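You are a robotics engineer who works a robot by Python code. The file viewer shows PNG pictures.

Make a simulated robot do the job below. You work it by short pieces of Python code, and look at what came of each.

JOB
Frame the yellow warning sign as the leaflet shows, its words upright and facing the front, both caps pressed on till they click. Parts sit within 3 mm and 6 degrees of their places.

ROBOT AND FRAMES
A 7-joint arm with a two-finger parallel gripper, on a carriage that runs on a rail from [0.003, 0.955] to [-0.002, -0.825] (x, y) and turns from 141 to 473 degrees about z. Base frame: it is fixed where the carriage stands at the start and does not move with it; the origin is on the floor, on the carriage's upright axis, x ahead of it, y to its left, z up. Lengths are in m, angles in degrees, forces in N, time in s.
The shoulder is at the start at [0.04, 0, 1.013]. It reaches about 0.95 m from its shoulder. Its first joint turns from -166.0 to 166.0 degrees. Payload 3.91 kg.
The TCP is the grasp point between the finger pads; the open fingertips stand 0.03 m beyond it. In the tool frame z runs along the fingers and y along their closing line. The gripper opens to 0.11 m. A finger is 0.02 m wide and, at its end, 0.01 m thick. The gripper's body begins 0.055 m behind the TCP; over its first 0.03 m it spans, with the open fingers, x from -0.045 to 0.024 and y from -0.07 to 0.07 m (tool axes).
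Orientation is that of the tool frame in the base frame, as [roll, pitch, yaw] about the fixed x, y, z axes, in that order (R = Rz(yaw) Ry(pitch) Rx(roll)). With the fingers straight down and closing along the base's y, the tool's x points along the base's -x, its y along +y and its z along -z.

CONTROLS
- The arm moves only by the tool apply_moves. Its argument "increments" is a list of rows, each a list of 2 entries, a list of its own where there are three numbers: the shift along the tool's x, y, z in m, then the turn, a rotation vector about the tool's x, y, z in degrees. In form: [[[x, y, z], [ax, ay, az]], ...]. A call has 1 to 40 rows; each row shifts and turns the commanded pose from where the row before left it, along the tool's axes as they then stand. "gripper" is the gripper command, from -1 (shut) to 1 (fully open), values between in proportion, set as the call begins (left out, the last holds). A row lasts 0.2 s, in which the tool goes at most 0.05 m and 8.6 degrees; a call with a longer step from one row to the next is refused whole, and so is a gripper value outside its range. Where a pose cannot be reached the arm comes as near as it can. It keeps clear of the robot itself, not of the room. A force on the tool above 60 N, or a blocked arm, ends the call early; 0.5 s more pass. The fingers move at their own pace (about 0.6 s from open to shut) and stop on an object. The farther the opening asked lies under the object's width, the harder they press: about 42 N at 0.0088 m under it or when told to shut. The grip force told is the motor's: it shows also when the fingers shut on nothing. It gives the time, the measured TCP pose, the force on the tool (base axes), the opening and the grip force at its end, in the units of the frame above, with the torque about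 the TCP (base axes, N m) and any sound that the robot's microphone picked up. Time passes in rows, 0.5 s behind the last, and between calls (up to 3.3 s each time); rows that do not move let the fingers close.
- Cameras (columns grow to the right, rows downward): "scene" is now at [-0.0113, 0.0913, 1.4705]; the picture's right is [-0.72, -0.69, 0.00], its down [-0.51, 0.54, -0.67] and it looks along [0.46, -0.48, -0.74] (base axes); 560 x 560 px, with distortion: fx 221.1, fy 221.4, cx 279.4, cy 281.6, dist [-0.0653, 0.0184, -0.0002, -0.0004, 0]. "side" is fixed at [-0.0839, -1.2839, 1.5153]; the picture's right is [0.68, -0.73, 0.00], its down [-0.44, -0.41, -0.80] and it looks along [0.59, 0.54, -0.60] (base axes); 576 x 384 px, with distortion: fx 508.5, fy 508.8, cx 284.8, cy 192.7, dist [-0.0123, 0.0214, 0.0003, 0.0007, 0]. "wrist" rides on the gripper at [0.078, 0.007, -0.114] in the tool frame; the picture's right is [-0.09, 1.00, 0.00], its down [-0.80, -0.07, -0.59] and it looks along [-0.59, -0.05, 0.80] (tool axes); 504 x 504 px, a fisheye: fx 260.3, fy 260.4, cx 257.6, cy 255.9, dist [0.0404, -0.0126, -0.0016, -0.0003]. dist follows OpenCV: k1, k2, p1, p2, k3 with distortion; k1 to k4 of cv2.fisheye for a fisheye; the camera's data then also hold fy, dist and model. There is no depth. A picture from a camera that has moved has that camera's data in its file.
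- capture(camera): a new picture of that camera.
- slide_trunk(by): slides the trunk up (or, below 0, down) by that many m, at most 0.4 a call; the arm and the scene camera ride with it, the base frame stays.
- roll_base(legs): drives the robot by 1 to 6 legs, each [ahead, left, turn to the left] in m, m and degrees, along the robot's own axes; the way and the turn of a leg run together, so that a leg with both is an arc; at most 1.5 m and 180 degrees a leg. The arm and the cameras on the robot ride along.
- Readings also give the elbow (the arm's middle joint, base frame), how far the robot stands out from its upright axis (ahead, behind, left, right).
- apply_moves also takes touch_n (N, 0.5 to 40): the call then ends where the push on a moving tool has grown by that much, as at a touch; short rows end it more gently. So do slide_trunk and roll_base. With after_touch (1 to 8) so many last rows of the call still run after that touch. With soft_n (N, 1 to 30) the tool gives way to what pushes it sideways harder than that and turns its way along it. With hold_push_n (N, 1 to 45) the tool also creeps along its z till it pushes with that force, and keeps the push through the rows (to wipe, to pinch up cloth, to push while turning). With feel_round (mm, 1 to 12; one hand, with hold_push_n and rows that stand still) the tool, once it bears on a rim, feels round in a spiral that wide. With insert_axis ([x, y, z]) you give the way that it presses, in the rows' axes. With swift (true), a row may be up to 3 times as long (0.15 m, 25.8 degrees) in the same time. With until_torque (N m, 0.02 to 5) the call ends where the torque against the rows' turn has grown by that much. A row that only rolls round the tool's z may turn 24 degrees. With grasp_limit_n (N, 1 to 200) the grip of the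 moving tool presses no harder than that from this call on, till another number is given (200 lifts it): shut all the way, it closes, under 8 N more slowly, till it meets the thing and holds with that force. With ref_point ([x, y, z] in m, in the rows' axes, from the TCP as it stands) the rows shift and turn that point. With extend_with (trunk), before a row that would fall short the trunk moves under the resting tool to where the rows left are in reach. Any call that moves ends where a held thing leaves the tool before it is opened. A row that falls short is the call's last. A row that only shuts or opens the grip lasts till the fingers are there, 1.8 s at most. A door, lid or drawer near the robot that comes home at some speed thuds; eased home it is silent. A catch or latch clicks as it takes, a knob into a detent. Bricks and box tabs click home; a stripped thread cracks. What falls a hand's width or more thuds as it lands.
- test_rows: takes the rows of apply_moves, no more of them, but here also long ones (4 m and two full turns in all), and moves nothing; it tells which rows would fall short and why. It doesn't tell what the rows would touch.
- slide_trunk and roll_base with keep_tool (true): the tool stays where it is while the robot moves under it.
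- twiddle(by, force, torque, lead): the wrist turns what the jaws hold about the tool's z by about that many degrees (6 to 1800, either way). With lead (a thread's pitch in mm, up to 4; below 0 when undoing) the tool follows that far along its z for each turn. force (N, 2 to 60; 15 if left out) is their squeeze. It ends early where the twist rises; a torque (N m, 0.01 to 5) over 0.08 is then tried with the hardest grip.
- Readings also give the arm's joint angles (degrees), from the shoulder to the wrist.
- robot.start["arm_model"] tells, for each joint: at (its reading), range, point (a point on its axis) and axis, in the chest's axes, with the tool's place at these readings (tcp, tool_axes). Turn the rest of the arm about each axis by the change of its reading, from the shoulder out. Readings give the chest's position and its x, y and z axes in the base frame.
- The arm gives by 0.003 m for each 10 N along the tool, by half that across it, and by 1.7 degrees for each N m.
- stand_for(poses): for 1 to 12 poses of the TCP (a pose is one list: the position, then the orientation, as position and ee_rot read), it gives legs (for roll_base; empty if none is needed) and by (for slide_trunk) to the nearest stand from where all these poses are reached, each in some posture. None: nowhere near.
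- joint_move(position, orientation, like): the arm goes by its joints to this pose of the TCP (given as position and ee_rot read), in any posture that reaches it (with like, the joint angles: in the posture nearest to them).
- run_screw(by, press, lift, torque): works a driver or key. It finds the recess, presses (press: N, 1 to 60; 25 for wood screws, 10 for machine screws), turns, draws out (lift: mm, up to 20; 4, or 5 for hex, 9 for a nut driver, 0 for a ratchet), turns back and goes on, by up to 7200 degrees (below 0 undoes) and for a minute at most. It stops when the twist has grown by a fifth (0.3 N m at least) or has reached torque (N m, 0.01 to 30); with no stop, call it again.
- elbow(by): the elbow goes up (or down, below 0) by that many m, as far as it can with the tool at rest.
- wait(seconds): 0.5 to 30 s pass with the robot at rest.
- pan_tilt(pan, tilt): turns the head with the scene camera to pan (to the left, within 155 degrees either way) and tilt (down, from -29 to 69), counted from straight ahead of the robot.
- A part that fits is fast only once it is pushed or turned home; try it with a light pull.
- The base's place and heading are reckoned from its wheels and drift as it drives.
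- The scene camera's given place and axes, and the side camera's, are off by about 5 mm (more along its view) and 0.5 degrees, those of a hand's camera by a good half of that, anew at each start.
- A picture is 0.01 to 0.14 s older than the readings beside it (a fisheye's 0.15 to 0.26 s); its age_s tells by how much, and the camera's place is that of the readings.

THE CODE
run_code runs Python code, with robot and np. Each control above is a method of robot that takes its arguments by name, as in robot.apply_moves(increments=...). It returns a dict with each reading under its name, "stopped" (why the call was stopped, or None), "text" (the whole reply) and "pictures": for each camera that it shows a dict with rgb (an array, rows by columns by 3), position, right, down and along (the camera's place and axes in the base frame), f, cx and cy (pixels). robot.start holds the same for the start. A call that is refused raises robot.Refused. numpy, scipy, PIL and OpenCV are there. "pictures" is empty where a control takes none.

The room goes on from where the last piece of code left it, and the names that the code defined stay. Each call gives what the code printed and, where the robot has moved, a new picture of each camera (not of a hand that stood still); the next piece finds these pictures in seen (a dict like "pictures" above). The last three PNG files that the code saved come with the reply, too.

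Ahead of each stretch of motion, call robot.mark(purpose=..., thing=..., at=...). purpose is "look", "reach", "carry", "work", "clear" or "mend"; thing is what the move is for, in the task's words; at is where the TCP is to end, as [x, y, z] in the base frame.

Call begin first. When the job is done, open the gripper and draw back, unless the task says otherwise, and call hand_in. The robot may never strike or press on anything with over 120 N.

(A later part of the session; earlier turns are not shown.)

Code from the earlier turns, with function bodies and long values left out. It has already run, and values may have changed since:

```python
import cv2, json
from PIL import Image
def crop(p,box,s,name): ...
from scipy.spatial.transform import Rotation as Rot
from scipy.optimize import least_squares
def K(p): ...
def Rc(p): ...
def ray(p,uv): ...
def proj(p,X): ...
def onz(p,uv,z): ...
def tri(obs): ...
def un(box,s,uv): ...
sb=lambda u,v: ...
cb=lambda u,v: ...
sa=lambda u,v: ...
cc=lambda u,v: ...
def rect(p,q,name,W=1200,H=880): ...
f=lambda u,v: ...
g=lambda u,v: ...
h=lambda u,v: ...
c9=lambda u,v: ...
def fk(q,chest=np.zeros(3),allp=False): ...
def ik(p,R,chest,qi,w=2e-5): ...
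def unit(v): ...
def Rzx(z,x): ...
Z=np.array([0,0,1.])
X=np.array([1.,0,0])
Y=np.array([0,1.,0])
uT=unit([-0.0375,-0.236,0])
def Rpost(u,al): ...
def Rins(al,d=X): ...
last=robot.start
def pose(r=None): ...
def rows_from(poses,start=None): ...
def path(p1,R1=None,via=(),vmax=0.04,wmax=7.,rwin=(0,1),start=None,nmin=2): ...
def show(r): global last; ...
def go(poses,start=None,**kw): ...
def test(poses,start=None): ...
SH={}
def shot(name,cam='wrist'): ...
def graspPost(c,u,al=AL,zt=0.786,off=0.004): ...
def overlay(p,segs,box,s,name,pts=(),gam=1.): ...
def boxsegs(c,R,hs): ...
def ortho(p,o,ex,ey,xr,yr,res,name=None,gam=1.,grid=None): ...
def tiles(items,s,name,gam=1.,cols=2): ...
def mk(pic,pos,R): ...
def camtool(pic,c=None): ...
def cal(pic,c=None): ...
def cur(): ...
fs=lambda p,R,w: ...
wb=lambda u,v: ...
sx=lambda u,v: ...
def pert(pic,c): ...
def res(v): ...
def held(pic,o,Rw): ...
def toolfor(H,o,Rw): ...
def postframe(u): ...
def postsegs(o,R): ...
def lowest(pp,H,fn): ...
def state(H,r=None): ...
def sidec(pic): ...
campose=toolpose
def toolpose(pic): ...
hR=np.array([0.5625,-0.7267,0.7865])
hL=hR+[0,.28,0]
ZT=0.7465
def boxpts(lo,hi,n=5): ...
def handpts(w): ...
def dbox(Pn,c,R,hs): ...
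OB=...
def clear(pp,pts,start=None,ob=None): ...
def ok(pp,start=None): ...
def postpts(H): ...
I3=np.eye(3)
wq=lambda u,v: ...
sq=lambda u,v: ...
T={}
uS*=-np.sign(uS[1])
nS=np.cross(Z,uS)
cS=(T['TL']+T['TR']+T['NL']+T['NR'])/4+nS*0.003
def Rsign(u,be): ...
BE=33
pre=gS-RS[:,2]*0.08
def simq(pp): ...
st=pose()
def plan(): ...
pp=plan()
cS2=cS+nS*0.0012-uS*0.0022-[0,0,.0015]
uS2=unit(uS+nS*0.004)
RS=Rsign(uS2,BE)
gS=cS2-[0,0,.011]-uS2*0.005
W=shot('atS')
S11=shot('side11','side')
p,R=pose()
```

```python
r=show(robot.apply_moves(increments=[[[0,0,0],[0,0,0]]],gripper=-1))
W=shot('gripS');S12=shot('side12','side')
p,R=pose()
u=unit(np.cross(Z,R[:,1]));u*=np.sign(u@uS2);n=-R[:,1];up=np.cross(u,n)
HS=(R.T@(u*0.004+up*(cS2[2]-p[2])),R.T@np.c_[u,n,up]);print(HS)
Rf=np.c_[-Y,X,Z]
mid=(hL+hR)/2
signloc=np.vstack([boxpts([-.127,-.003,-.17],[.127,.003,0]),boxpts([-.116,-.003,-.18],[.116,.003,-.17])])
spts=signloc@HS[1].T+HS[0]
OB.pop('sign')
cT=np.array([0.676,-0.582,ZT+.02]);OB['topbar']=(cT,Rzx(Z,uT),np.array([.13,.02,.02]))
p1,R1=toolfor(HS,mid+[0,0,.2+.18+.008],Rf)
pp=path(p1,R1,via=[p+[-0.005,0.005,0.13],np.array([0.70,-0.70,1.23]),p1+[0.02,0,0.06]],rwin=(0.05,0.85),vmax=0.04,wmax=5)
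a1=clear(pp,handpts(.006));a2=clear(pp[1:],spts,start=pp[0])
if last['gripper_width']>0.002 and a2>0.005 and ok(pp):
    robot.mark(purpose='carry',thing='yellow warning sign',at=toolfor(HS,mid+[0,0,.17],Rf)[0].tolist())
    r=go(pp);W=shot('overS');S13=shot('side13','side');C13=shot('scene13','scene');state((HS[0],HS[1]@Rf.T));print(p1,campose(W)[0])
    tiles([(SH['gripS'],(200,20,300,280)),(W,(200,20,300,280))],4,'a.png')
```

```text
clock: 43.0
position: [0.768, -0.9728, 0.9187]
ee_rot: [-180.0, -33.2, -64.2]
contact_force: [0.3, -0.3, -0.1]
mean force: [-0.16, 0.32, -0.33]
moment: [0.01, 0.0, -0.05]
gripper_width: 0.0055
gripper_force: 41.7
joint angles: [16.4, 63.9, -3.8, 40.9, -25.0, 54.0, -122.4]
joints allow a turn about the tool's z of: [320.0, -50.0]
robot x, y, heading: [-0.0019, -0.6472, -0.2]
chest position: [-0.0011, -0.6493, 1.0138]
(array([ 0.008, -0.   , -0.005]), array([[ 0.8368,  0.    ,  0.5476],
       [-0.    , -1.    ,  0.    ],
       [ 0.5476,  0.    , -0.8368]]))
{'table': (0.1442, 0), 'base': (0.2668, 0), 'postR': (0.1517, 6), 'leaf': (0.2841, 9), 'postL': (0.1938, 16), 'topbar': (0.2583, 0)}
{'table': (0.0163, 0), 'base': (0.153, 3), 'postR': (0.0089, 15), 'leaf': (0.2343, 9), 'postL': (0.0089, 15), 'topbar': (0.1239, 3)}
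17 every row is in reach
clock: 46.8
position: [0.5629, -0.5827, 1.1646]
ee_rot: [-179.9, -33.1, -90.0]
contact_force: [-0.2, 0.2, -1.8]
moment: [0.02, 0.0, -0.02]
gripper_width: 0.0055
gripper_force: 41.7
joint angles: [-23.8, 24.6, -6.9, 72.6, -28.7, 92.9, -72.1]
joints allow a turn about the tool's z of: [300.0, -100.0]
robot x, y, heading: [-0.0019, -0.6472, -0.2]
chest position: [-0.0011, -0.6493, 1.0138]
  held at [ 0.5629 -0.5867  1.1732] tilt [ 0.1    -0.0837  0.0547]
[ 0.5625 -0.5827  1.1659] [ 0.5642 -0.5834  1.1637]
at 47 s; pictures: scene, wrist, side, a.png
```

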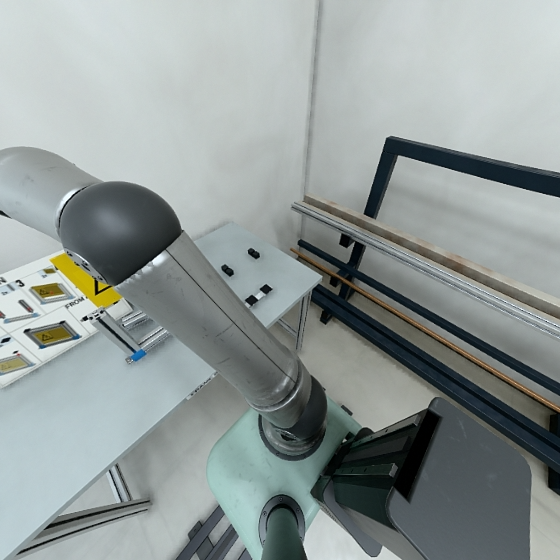

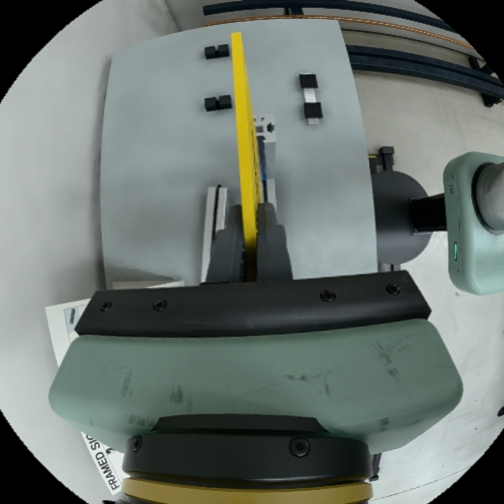

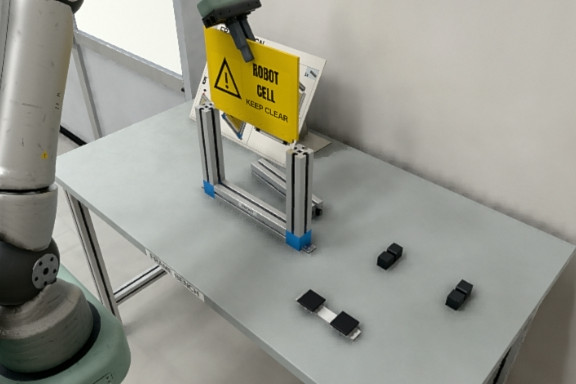

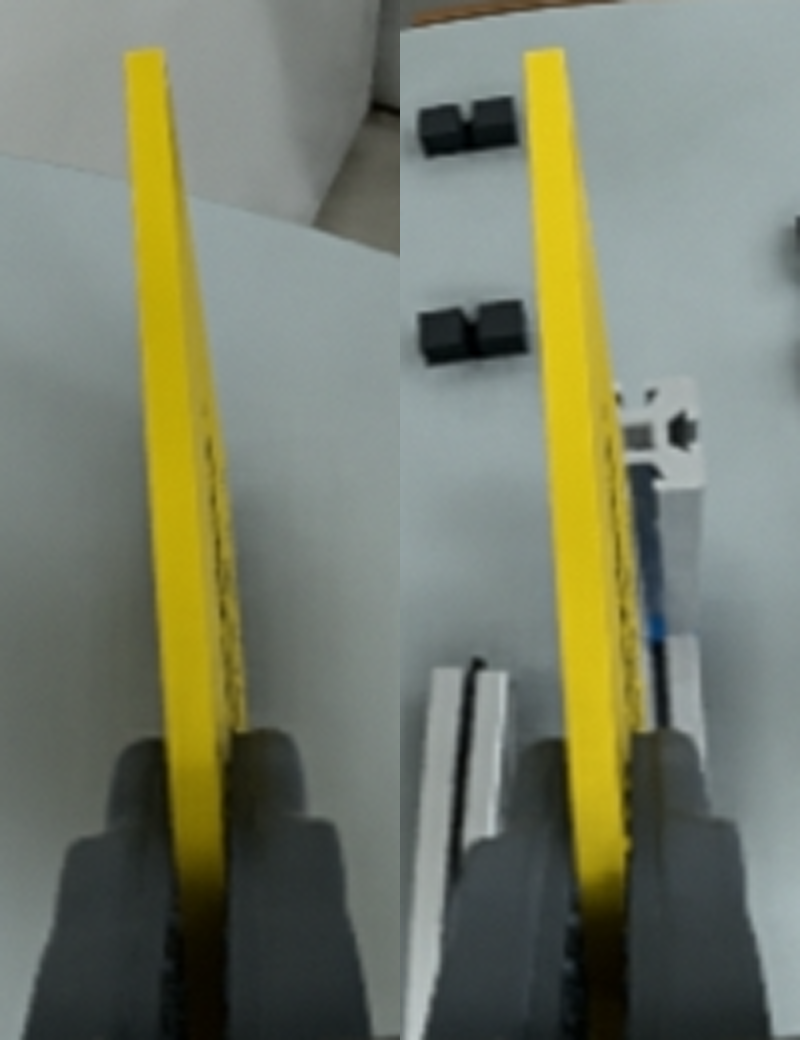

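```python
def signsegs(o,R):
    out=[]
    pl=[(-.127,0),(.127,0),(.127,-.17),(.116,-.17),(.116,-.18),(-.116,-.18),(-.116,-.17),(-.127,-.17)]
    for y in (-.003,.003):
        Q=[o+R@[a,y,b] for a,b in pl];out+=list(zip(Q,Q[1:]+Q[:1]))
    return out
def topsegs(c):
    sq=lambda h:[(c+[a*h,b*h,0],c+[-b*h,a*h,0]) for a,b in [(1,1),(-1,1),(-1,-1),(1,-1)]]
    return sq(.02)+sq(.004)
p,R=pose();o=p+R@HS[0];Rs=R@HS[1]
sg=signsegs(o,Rs)[:8]+topsegs(hL+[0,0,.2])+topsegs(hR+[0,0,.2])
overlay(cal(W),sg,(230,100,290,205),11,'a.png')
crop(W,(230,100,290,205),11,'t.png');Image.fromarray(np.hstack([np.array(Image.open('a.png')),np.array(Image.open('t.png'))])).save('a.png')
overlay(sidec(S13),sg+fs(p,R,.006),(185,15,325,165),8,'b.png')
ortho(cal(W),hR+[0,0,.2],-X,Y,(-.04,.04),(-.04,.12),0.00015,'c.png',grid=0.01)
```

```text
at 47 s; pictures: a.png, b.png, c.png
```

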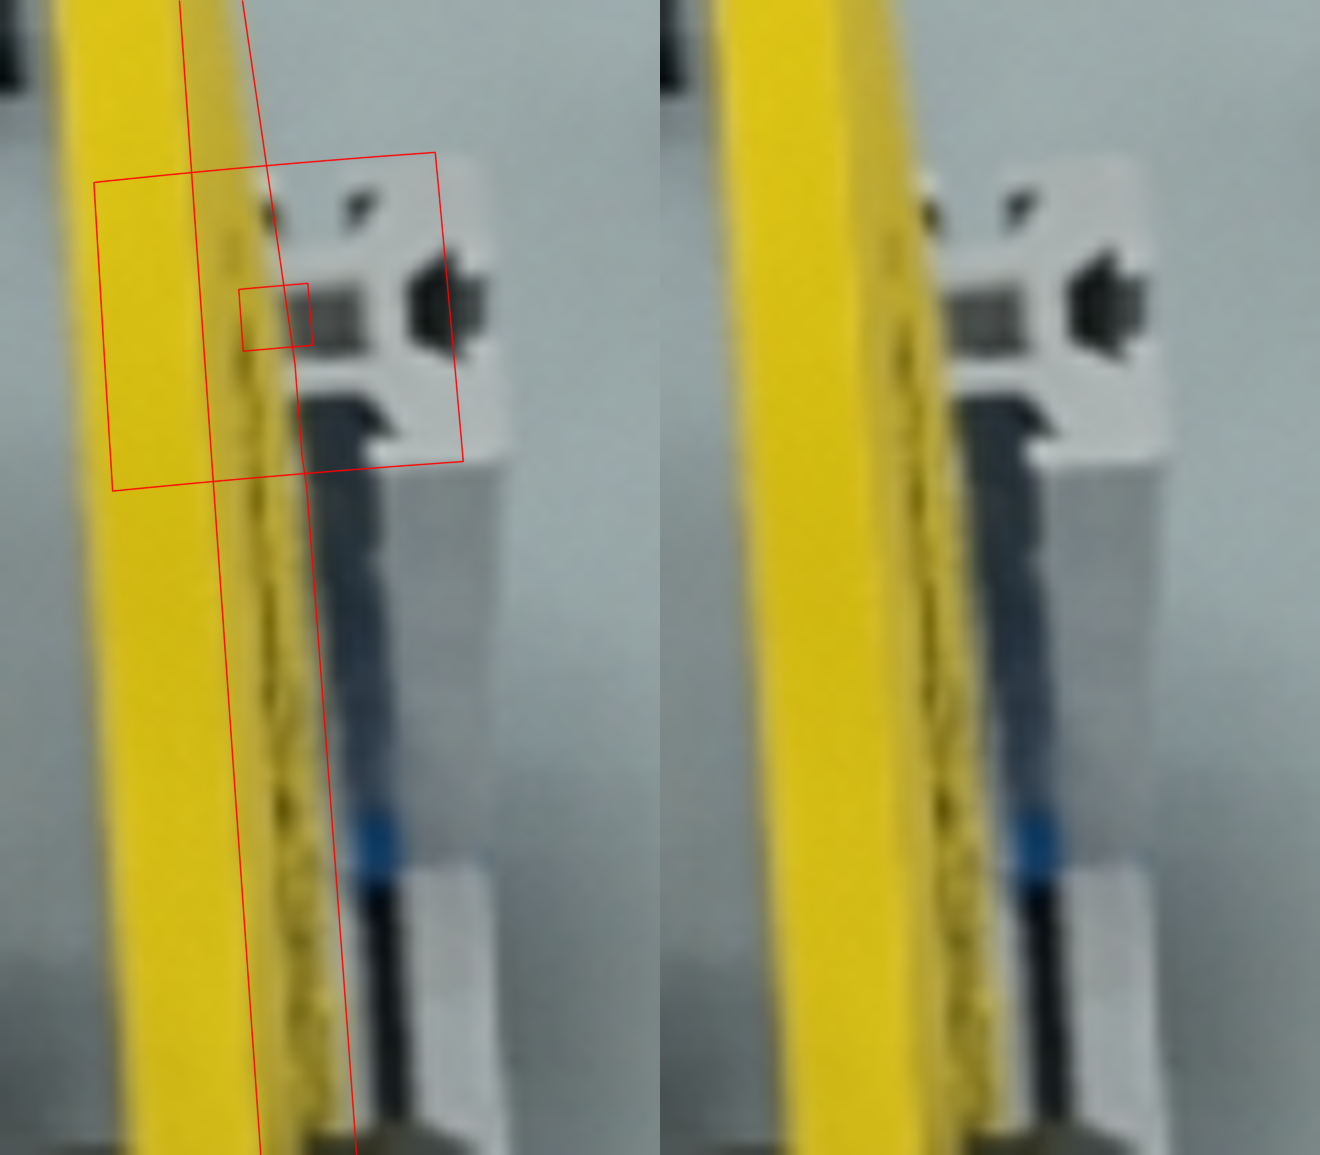

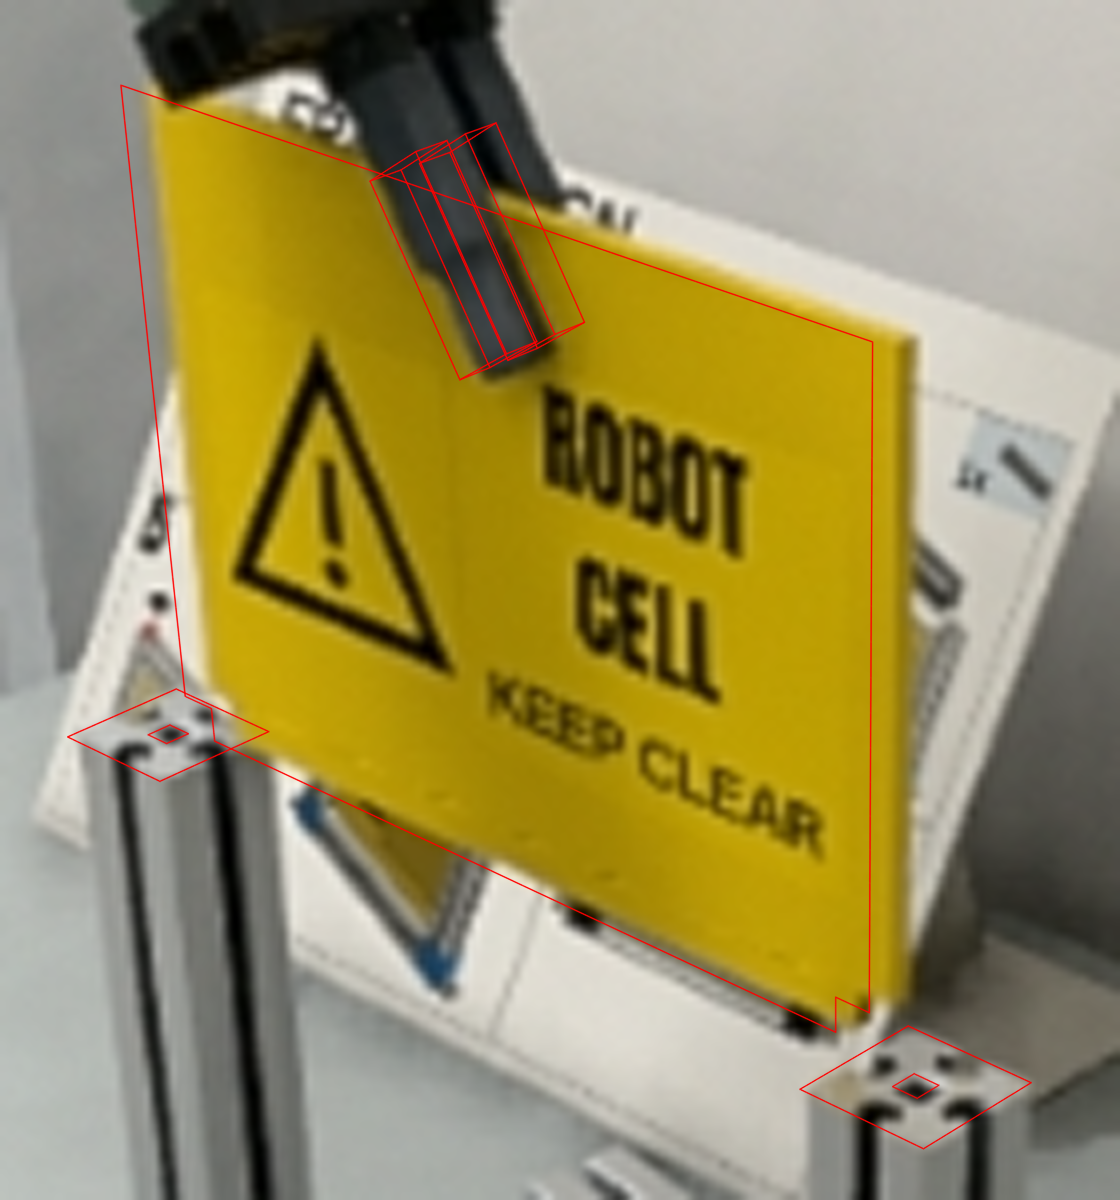

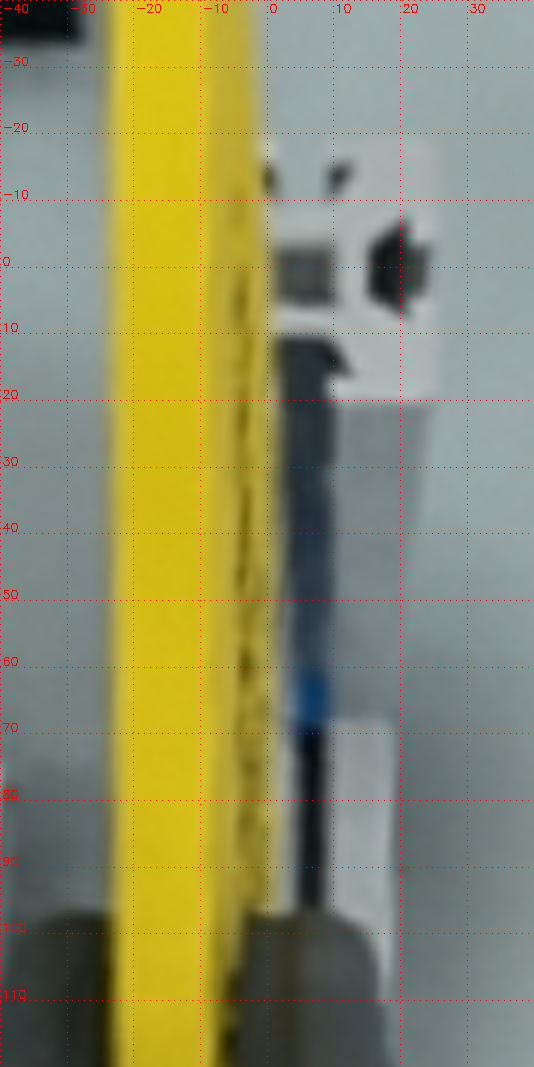

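```python
def edge(im,xs,rows,lo,hi,feat,sign):
    F=feat(im[rows].astype(float)).mean(0);g_=np.gradient(cv2.GaussianBlur(F[None],(0,0),2)[0])*sign
    m=(xs>lo)&(xs<hi);gg=np.where(m,g_,0);i=gg.argmax();w=np.clip(gg-0.5*gg[i],0,None)*(np.abs(xs-xs[i])<0.004);return (w*xs).sum()/w.sum()
yel=lambda a:a[...,0]-a[...,2];gray=lambda a:a.mean(-1)
im,xs,ys=ortho(cal(W),hR+[0,0,.207],-X,Y,(-.04,.04),(0.02,.096),0.0001)
print('sign bottom front edge',[round(edge(im,xs,slice(i,i+100),-.002,.005,yel,-1)*1000,2) for i in range(30,700,100)])
im,xs,ys=ortho(cal(W),hR+[0,0,.387],-X,Y,(-.02,.02),(0.016,.125),0.0001)
print('sign top back edge',[round(edge(im,xs,slice(i,i+100),-.008,.0,yel,1)*1000,2) for i in range(0,1000,140)])
im,xs,ys=ortho(cal(W),hR,-X,Y,(-.04,.04),(0.024,.068),0.0001)
print('base slot',[round(edge(im,xs,slice(i,i+100),.005,.013,gray,1)*1000,2) for i in range(0,400,100)],[round(edge(im,xs,slice(i,i+100),-.003,.004,gray,-1)*1000,2) for i in range(0,400,100)])
im,xs,ys=ortho(cal(W),hR+[0,0,.2],-X,Y,(-.04,.04),(-.02,.03),0.0001)
print('lip',edge(im,xs,slice(375,400),.005,.013,gray,1),'bore',edge(im,xs,slice(180,240),.005,.013,gray,1),'core',edge(im,xs,slice(180,240),.012,.018,gray,-1))
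im,xs,ys=ortho(cal(W),[0.325,-0.6,ZT],-X,Y,(-.05,.05),(-.64,.0),0.0005,'a.png',grid=0.02)
print('table edge',[round(edge(im,xs,slice(i,i+60),-.02,.02,gray,-1)*1000,2) for i in (50,130,300,850,950,1050)])
im,xs,ys=ortho(cal(SH['preB']),[0.325,-0.6,ZT],-X,Y,(-.05,.05),(-.3,.5),0.0007,'b.png',grid=0.02)
# side view fit of y,z,in-plane tilt with x fixed by the hand camera
s8=lambda u,v:un((185,15),8,(u,v))
Sc=sidec(S13)
eL=s8(170,735)-proj(Sc,hL+[0,0,.2]);eR=s8(917,1090)-proj(Sc,hR+[0,0,.2]);print(eL,eR)
loc={k:np.array([(T[k]-cS)@uS,-.003,T[k][2]-cS[2]]) for k in ('t1','t2','t3')}
obs=[(loc['t1'],s8(318,336)),(loc['t2'],s8(231,577)),(loc['t3'],s8(453,676)),([.127,-.003,0],s8(896,338)),([.127,.003,0],s8(917,329)),([.127,-.003,-.17],s8(890,1006)),([-.127,-.003,0],s8(143,82)),([-.127,-.003,-.17],s8(206,690))]
for dx in (0.005,0.0065,0.008):
    s=least_squares(lambda v:np.concatenate([proj(Sc,mid+[dx,v[0],v[1]]+Rot.from_euler('x',v[2]).as_matrix()@Rf@np.array(a))+(eL+eR)/2-b for a,b in obs]),[0,.387,0]);print(dx,s.x,np.round(s.fun,1))
```

```text
sign bottom front edge [np.float64(1.19), np.float64(1.2), np.float64(1.5), np.float64(1.39), np.float64(1.84), np.float64(1.41), np.float64(1.75)]
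sign top back edge [np.float64(-3.75), np.float64(-3.71), np.float64(-3.57), np.float64(-3.5), np.float64(-3.41), np.float64(-3.31), np.float64(-3.24), np.float64(-3.22)]
base slot [np.float64(8.02), np.float64(8.16), np.float64(8.15), np.float64(8.16)] [np.float64(0.68), np.float64(0.95), np.float64(1.09), np.float64(0.99)]
lip 0.009213184803935686 bore 0.01013116787813644 core 0.015178848534431253
table edge [np.float64(12.93), np.float64(4.35), np.float64(4.7), np.float64(5.19), np.float64(5.64), np.float64(6.09)]
[0.2788 0.1516] [0.2237 0.5617]
0.005 [-0.0027  0.3874  0.0006] [-0.2 -0.8 -0.1 -0.1  0.2 -0.3  0.1 -0.  -0.3  0.1  0.1  0.4  0.1  0.1 -0.   0.6]
0.0065 [-0.0011  0.3865  0.0008] [-0.1 -0.7 -0.  -0.1  0.2 -0.3  0.   0.  -0.4  0.2  0.   0.3  0.2  0.2  0.   0.5]
0.008 [0.0004 0.3855 0.001 ] [-0.  -0.7  0.1 -0.2  0.3 -0.4 -0.1  0.1 -0.4  0.2 -0.   0.1  0.3  0.3  0.1  0.4]
at 47 s; pictures: a.png, b.png
```

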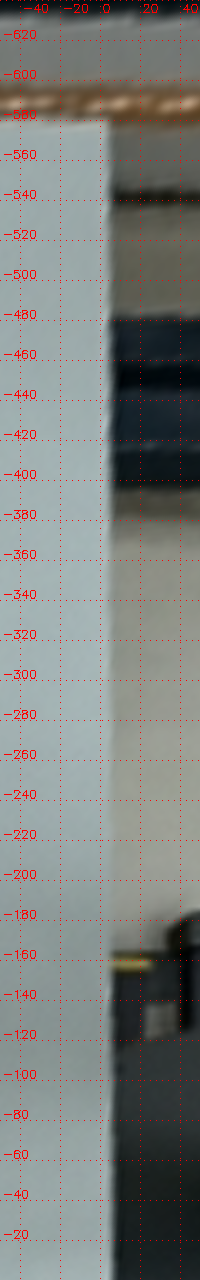

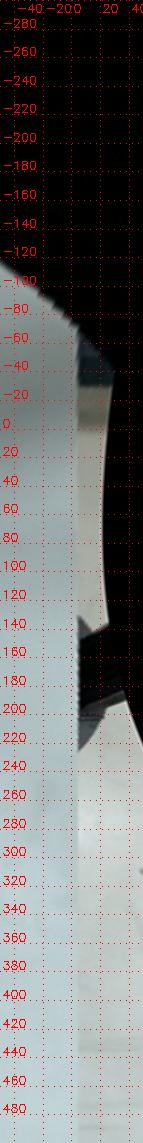

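```python
p,R=pose()
R1=Rot.from_euler('z',-0.1,degrees=True).as_matrix()@R
r=go(path(p+[-0.0068,0.0009,-0.011],R1,vmax=0.008))
def chk():
    global W,S14
    W=shot('overS2');S14=shot('side14','side');state((HS[0],HS[1]@Rf.T))
    p,R=pose();o=p+R@HS[0];h=o[2]-hR[2]
    im,xs,ys=ortho(cal(W),hR+[0,0,h-.18],-X,Y,(-.04,.04),(0.02,.096),0.0001)
    print('sign bottom front edge',np.array([edge(im,xs,slice(i,i+100),.003,.013,yel,-1)*1000 for i in range(30,700,100)]))
    im,xs,ys=ortho(cal(W),hR+[0,0,h],-X,Y,(-.02,.02),(0.016,.125),0.0001)
    print('sign top back edge',np.array([edge(im,xs,slice(i,i+100),-.003,.008,yel,1)*1000 for i in range(0,1000,140)]))
    im,xs,ys=ortho(cal(W),hR+[0,0,.2],-X,Y,(-.04,.04),(-.02,.03),0.0001)
    print('lip',edge(im,xs,slice(375,400),.005,.013,gray,1),'bore',edge(im,xs,slice(180,240),.005,.013,gray,1),'core',edge(im,xs,slice(180,240),.012,.019,gray,-1))
    ortho(cal(W),hR+[0,0,.2],-X,Y,(-.03,.04),(-.03,.08),0.0001,'c.png',grid=0.01)
    crop(S14,(185,15,325,175),7,'b.png')
chk()
```

```text
clock: 47.7
position: [0.5568, -0.5825, 1.1542]
ee_rot: [-179.9, -33.1, -90.4]
contact_force: [-0.2, -0.1, -2.2]
moment: [-0.01, 0.0, 0.0]
gripper_width: 0.0055
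gripper_force: 42.5
joint angles: [-24.1, 23.8, -6.9, 75.5, -28.7, 91.6, -70.5]
joints allow a turn about the tool's z of: [300.0, -110.0]
robot x, y, heading: [-0.0019, -0.6472, -0.2]
chest position: [-0.001, -0.6493, 1.0138]
  held at [ 0.5568 -0.5865  1.1628] tilt [ 0.0997 -0.0841 -0.3453]
sign bottom front edge [8.201  8.1388 8.2697 8.1385 8.221  8.5    8.5531]
sign top back edge [3.1778 3.169  3.1741 3.1451 3.14   3.1473 3.0852 3.0262]
lip 0.009824178246595433 bore 0.010142623604486641 core 0.015182854756298735
at 48 s; pictures: scene, wrist, side, c.png, b.png
```

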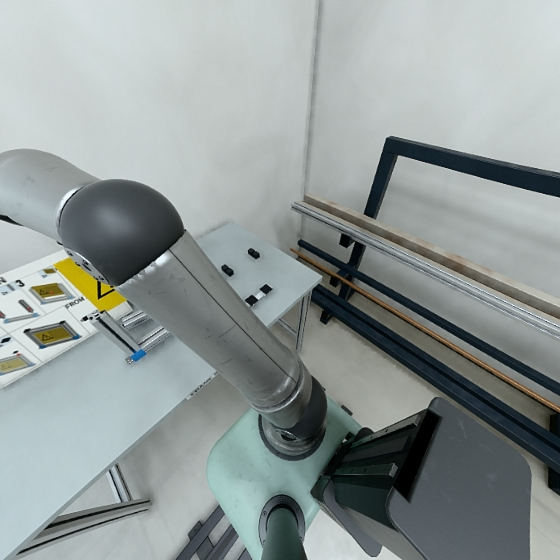

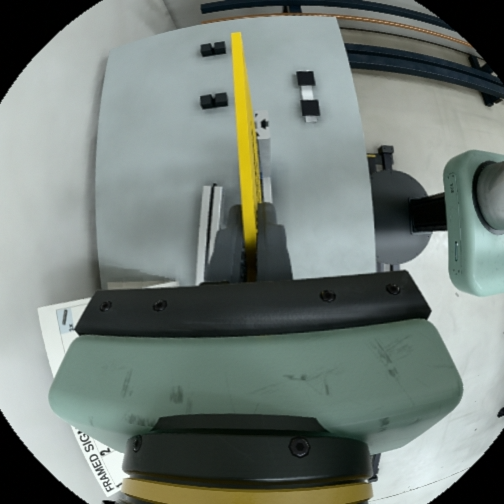

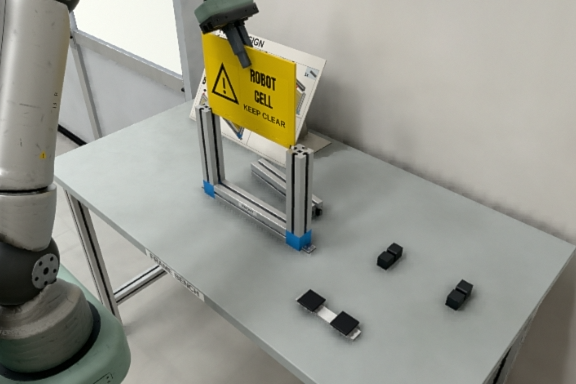

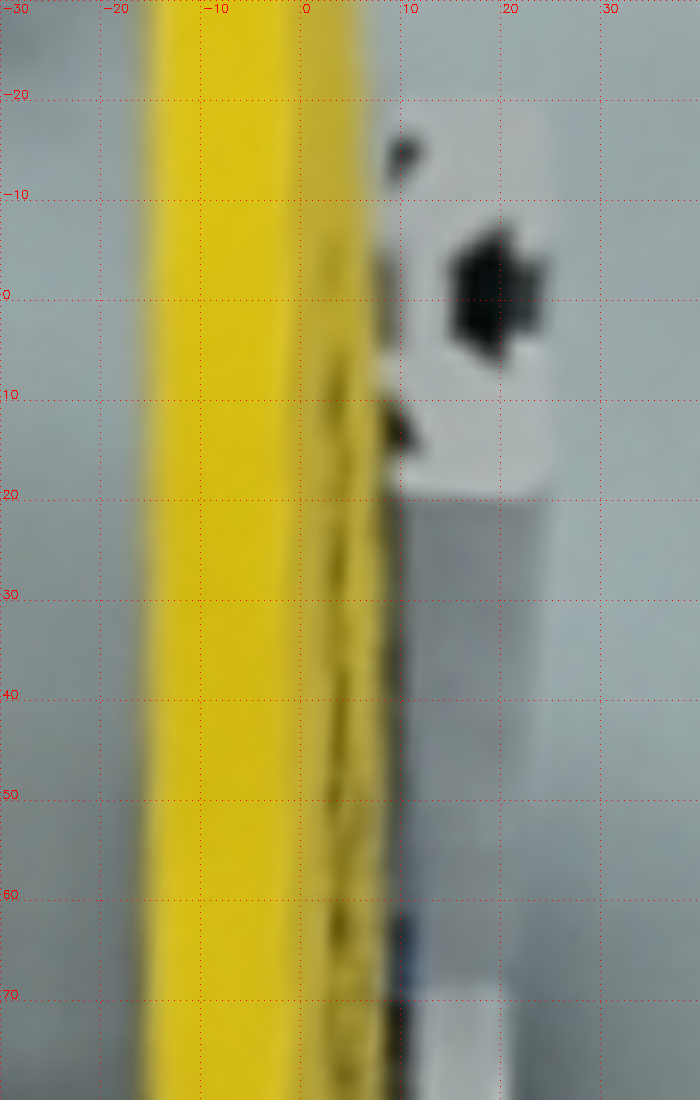

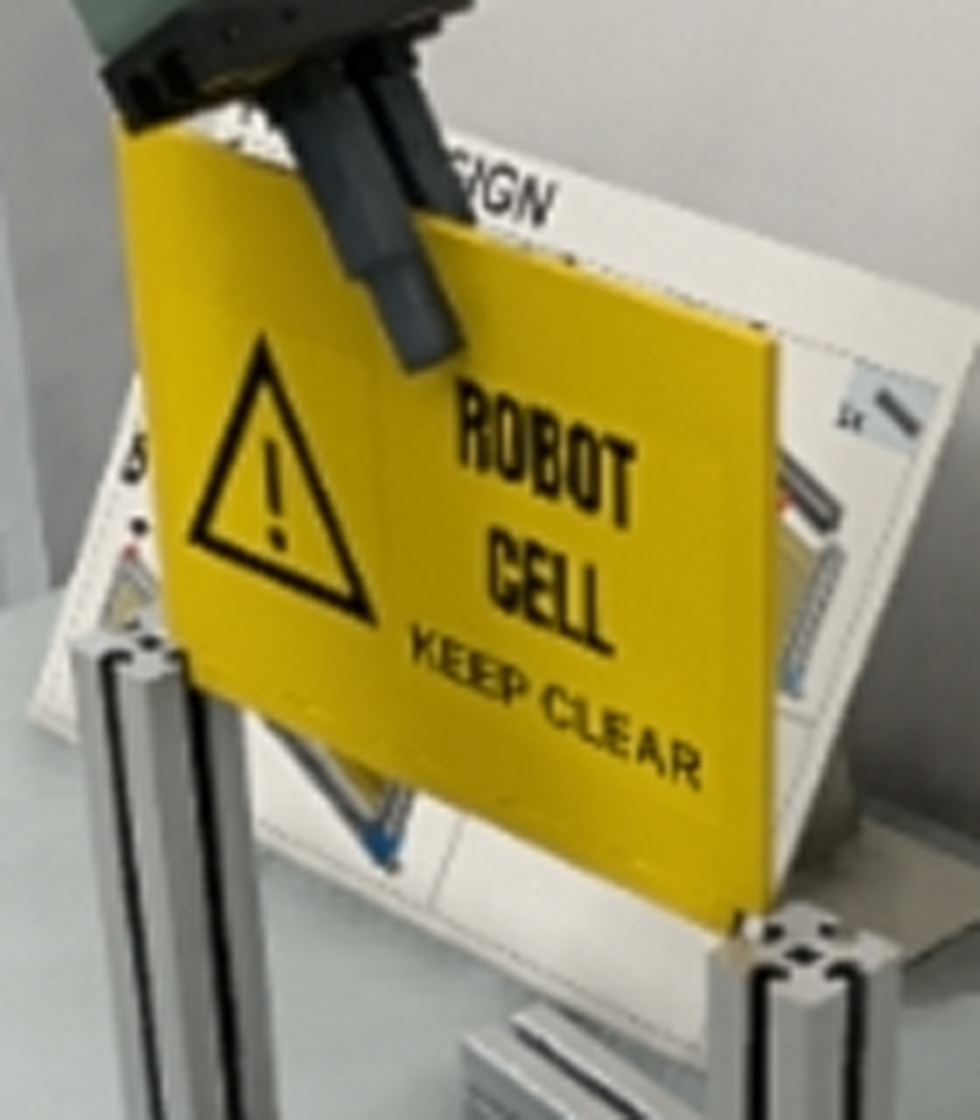

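```python
p,R=pose()
R1=Rot.from_euler('z',0.2,degrees=True).as_matrix()@R
pp=[(p+[-0.0004,0.0005,-z],R1) for z in np.arange(0.002,0.0231,0.003)]
r=go(pp,touch_n=3.5);chk()
```

```text
clock: 49.2
position: [0.5569, -0.5806, 1.1481]
ee_rot: [-179.9, -32.8, -90.0]
contact_force: [0.5, -0.5, -0.8]
moment: [0.21, -0.03, 0.07]
gripper_width: 0.0055
gripper_force: 42.1
joint angles: [-24.1, 23.6, -6.6, 76.7, -28.6, 90.3, -70.2]
joints allow a turn about the tool's z of: [300.0, -110.0]
robot x, y, heading: [-0.0019, -0.6472, -0.2]
chest position: [-0.001, -0.6493, 1.0137]
stopped in row 5: the force on the tool changed by as much as was asked; the commanded pose now lies on the row's line, as far along as the tool got
  held at [ 0.5569 -0.5847  1.1566] tilt [ 0.4    -0.0839  0.0545]
sign bottom front edge [7.1314 7.1866 7.3983 7.2385 7.4556 7.9144 8.1031]
sign top back edge [2.2694 2.3624 2.4612 2.5263 2.5725 2.6391 2.7089 2.7459]
lip 0.007689430741941229 bore 0.008366797824694001 core 0.013070633219082457
at 49 s; pictures: scene, wrist, side, c.png, b.png
```

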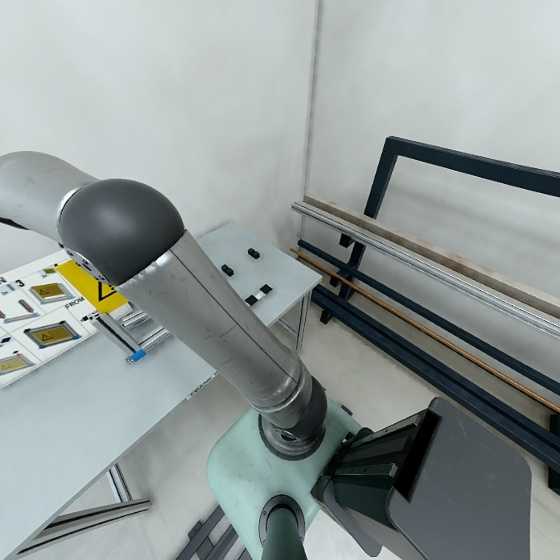

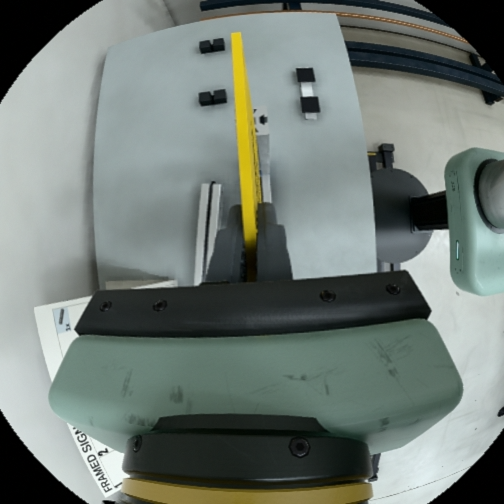

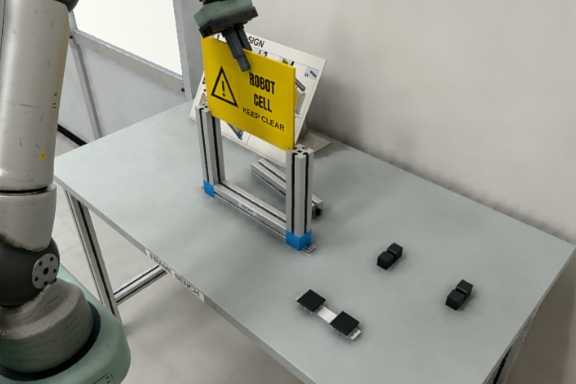

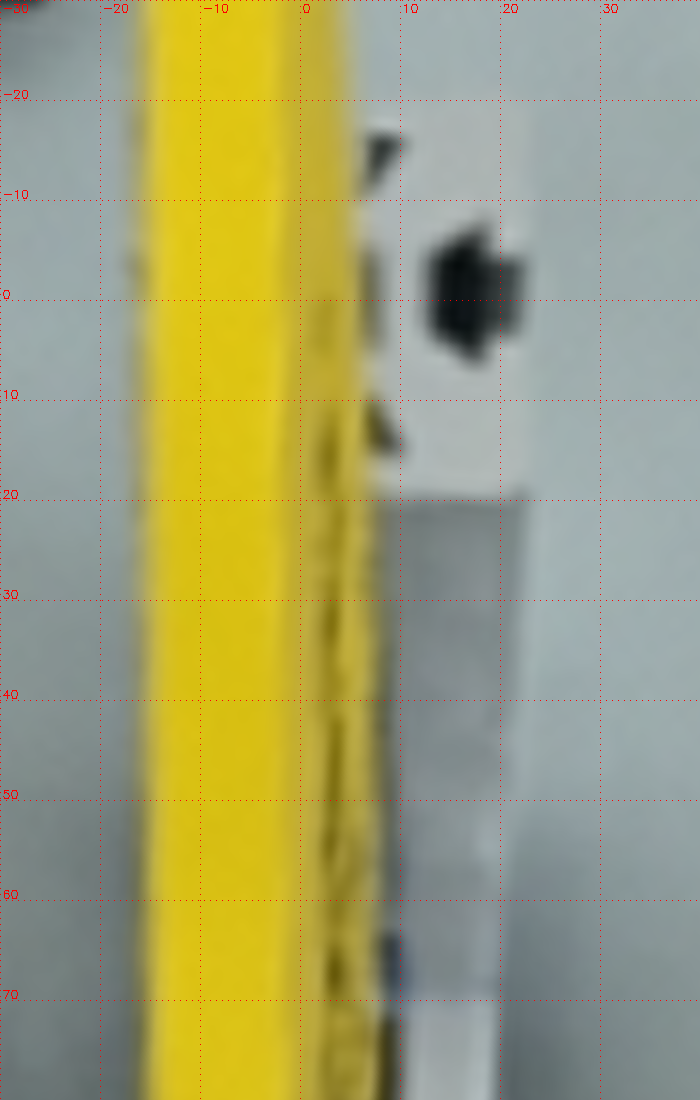

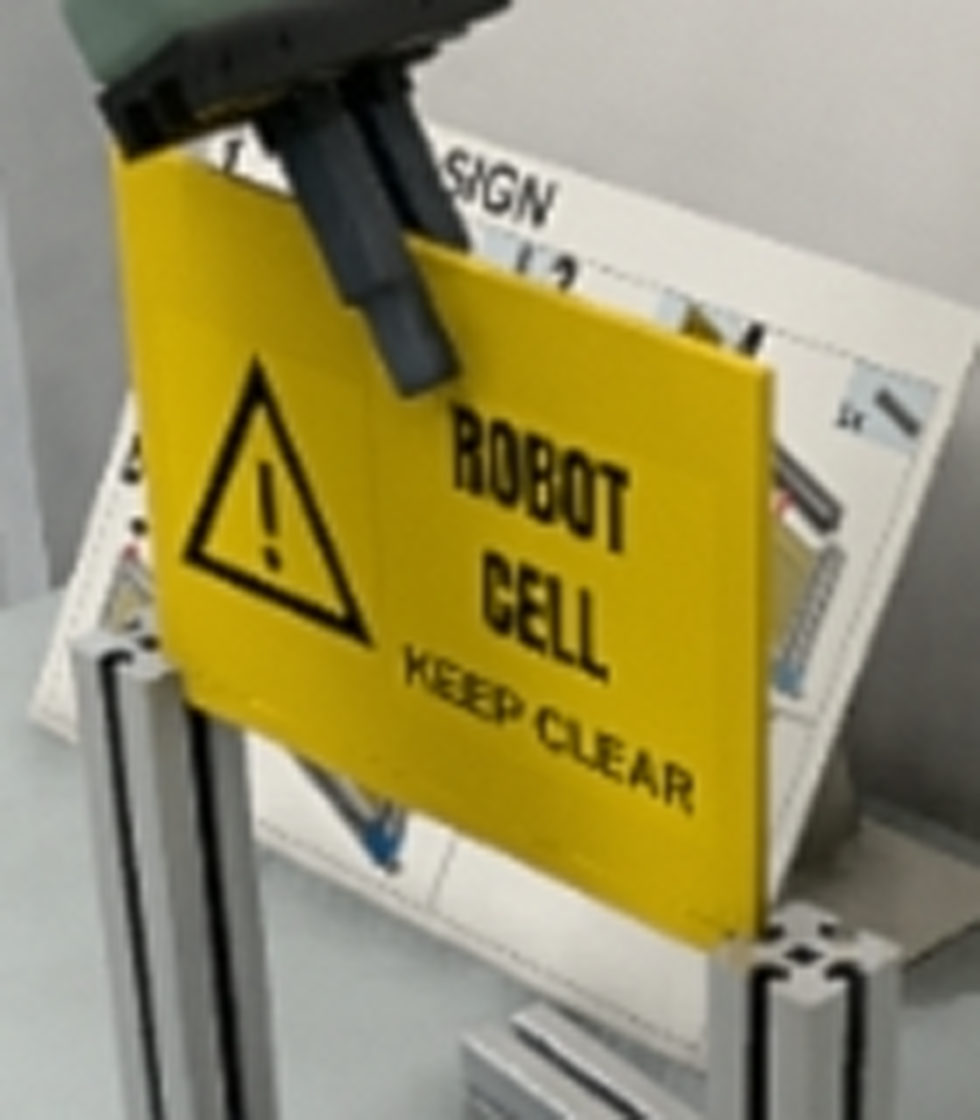

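```python
p,R=pose()
r=go([(p+[0.0007,-0.0007,0.001],R),(p+[0.0014,-0.0014,0.001],R)]);chk()
```

```text
clock: 49.9
position: [0.5585, -0.5829, 1.147]
ee_rot: [-180.0, -33.2, -90.0]
contact_force: [-0.9, -0.6, -2.3]
moment: [0.01, 0.01, -0.03]
gripper_width: 0.0055
gripper_force: 41.5
joint angles: [-24.0, 23.7, -6.7, 76.6, -28.8, 90.5, -70.4]
joints allow a turn about the tool's z of: [300.0, -110.0]
robot x, y, heading: [-0.0019, -0.6472, -0.2]
chest position: [-0.001, -0.6493, 1.0138]
  held at [ 0.5585 -0.5869  1.1556] tilt [ 0. -0.  0.]
sign bottom front edge [5.9843 5.9912 6.1698 6.0327 6.2297 6.5393 6.7616]
sign top back edge [0.6918 0.7916 0.8734 0.9433 0.9847 1.084  1.1325 1.1482]
lip 0.007098627123172635 bore 0.007414210463865653 core 0.012284719956169735
at 50 s; pictures: scene, wrist, side, c.png, b.png
```

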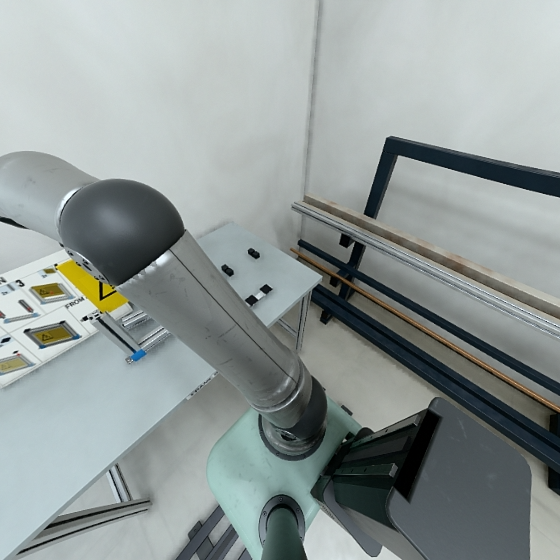

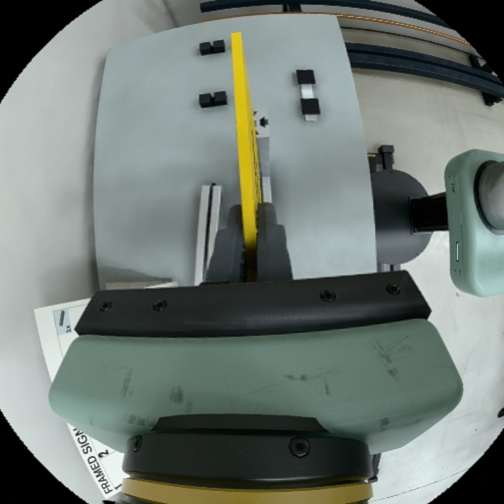

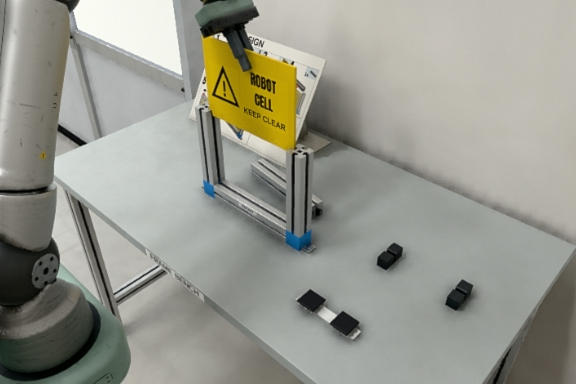

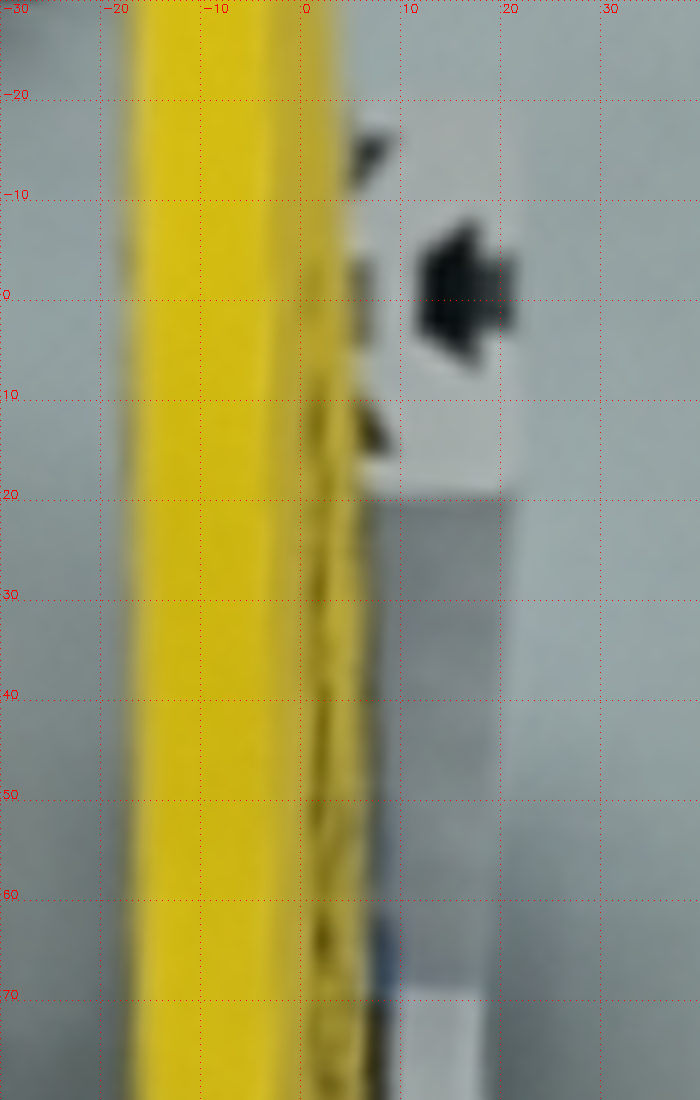

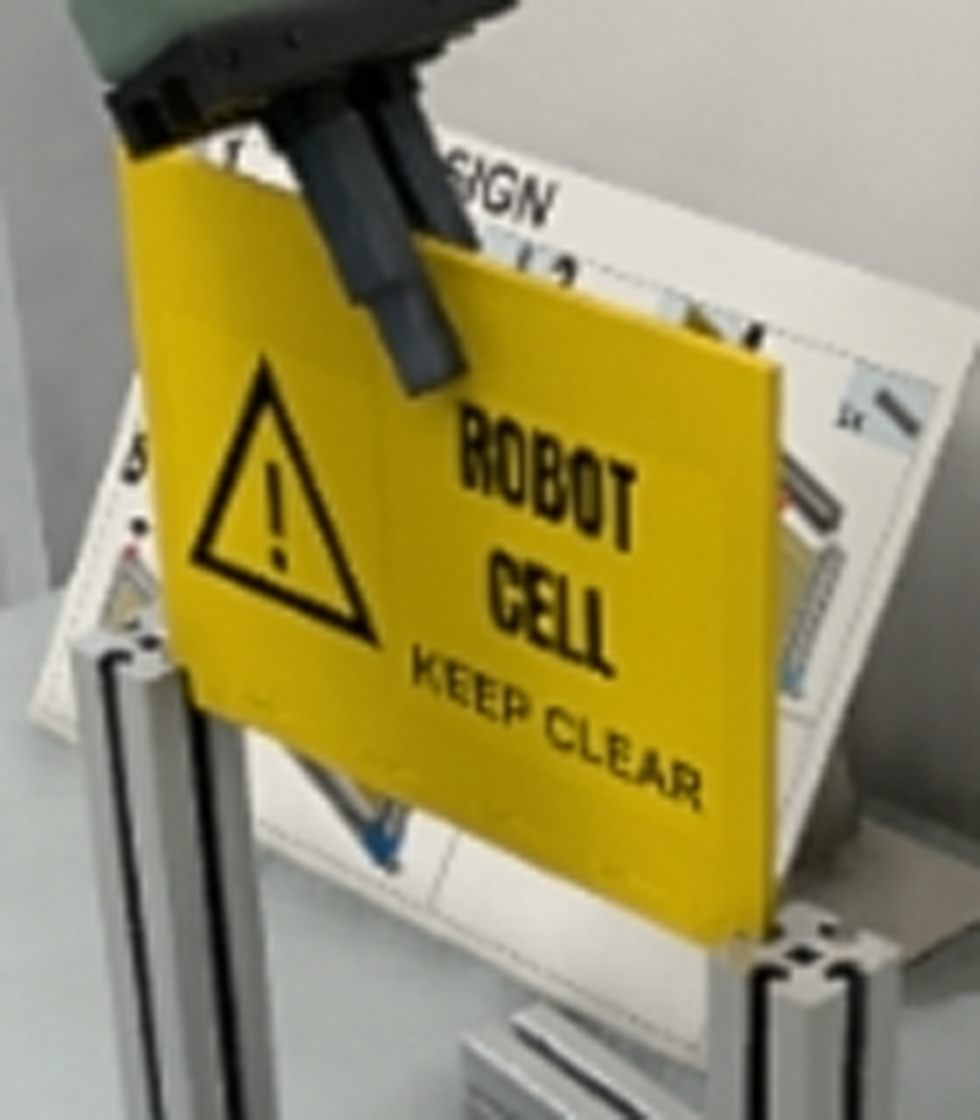

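```python
p,R=pose()
pp=[(p+[0.0006,0,-z],R) for z in (0.001,0.003,0.006,0.01,0.015,0.02,0.025,0.03)]
r=go(pp,touch_n=3.5);chk()
```

```text
clock: 51.9
position: [0.5582, -0.5836, 1.1161]
ee_rot: [-179.9, -33.1, -89.9]
contact_force: [0.7, 0.1, -1.4]
moment: [0.0, 0.01, -0.03]
gripper_width: 0.0055
gripper_force: 41.8
joint angles: [-23.8, 24.3, -6.6, 80.5, -28.9, 86.4, -68.3]
joints allow a turn about the tool's z of: [310.0, -110.0]
robot x, y, heading: [-0.0019, -0.6472, -0.2]
chest position: [-0.0009, -0.6493, 1.0138]
  held at [ 0.5582 -0.5876  1.1247] tilt [ 0.1001 -0.0836  0.1547]
sign bottom front edge [5.6847 5.7475 5.9567 5.8728 6.3157 6.5395 6.587 ]
sign top back edge [0.7469 0.8946 0.9993 1.1068 1.1097 1.2802 1.3568 1.3914]
lip 0.009505459830725503 bore 0.007823698816455284 core 0.012794901061482093
at 52 s; pictures: scene, wrist, side, c.png, b.png
```

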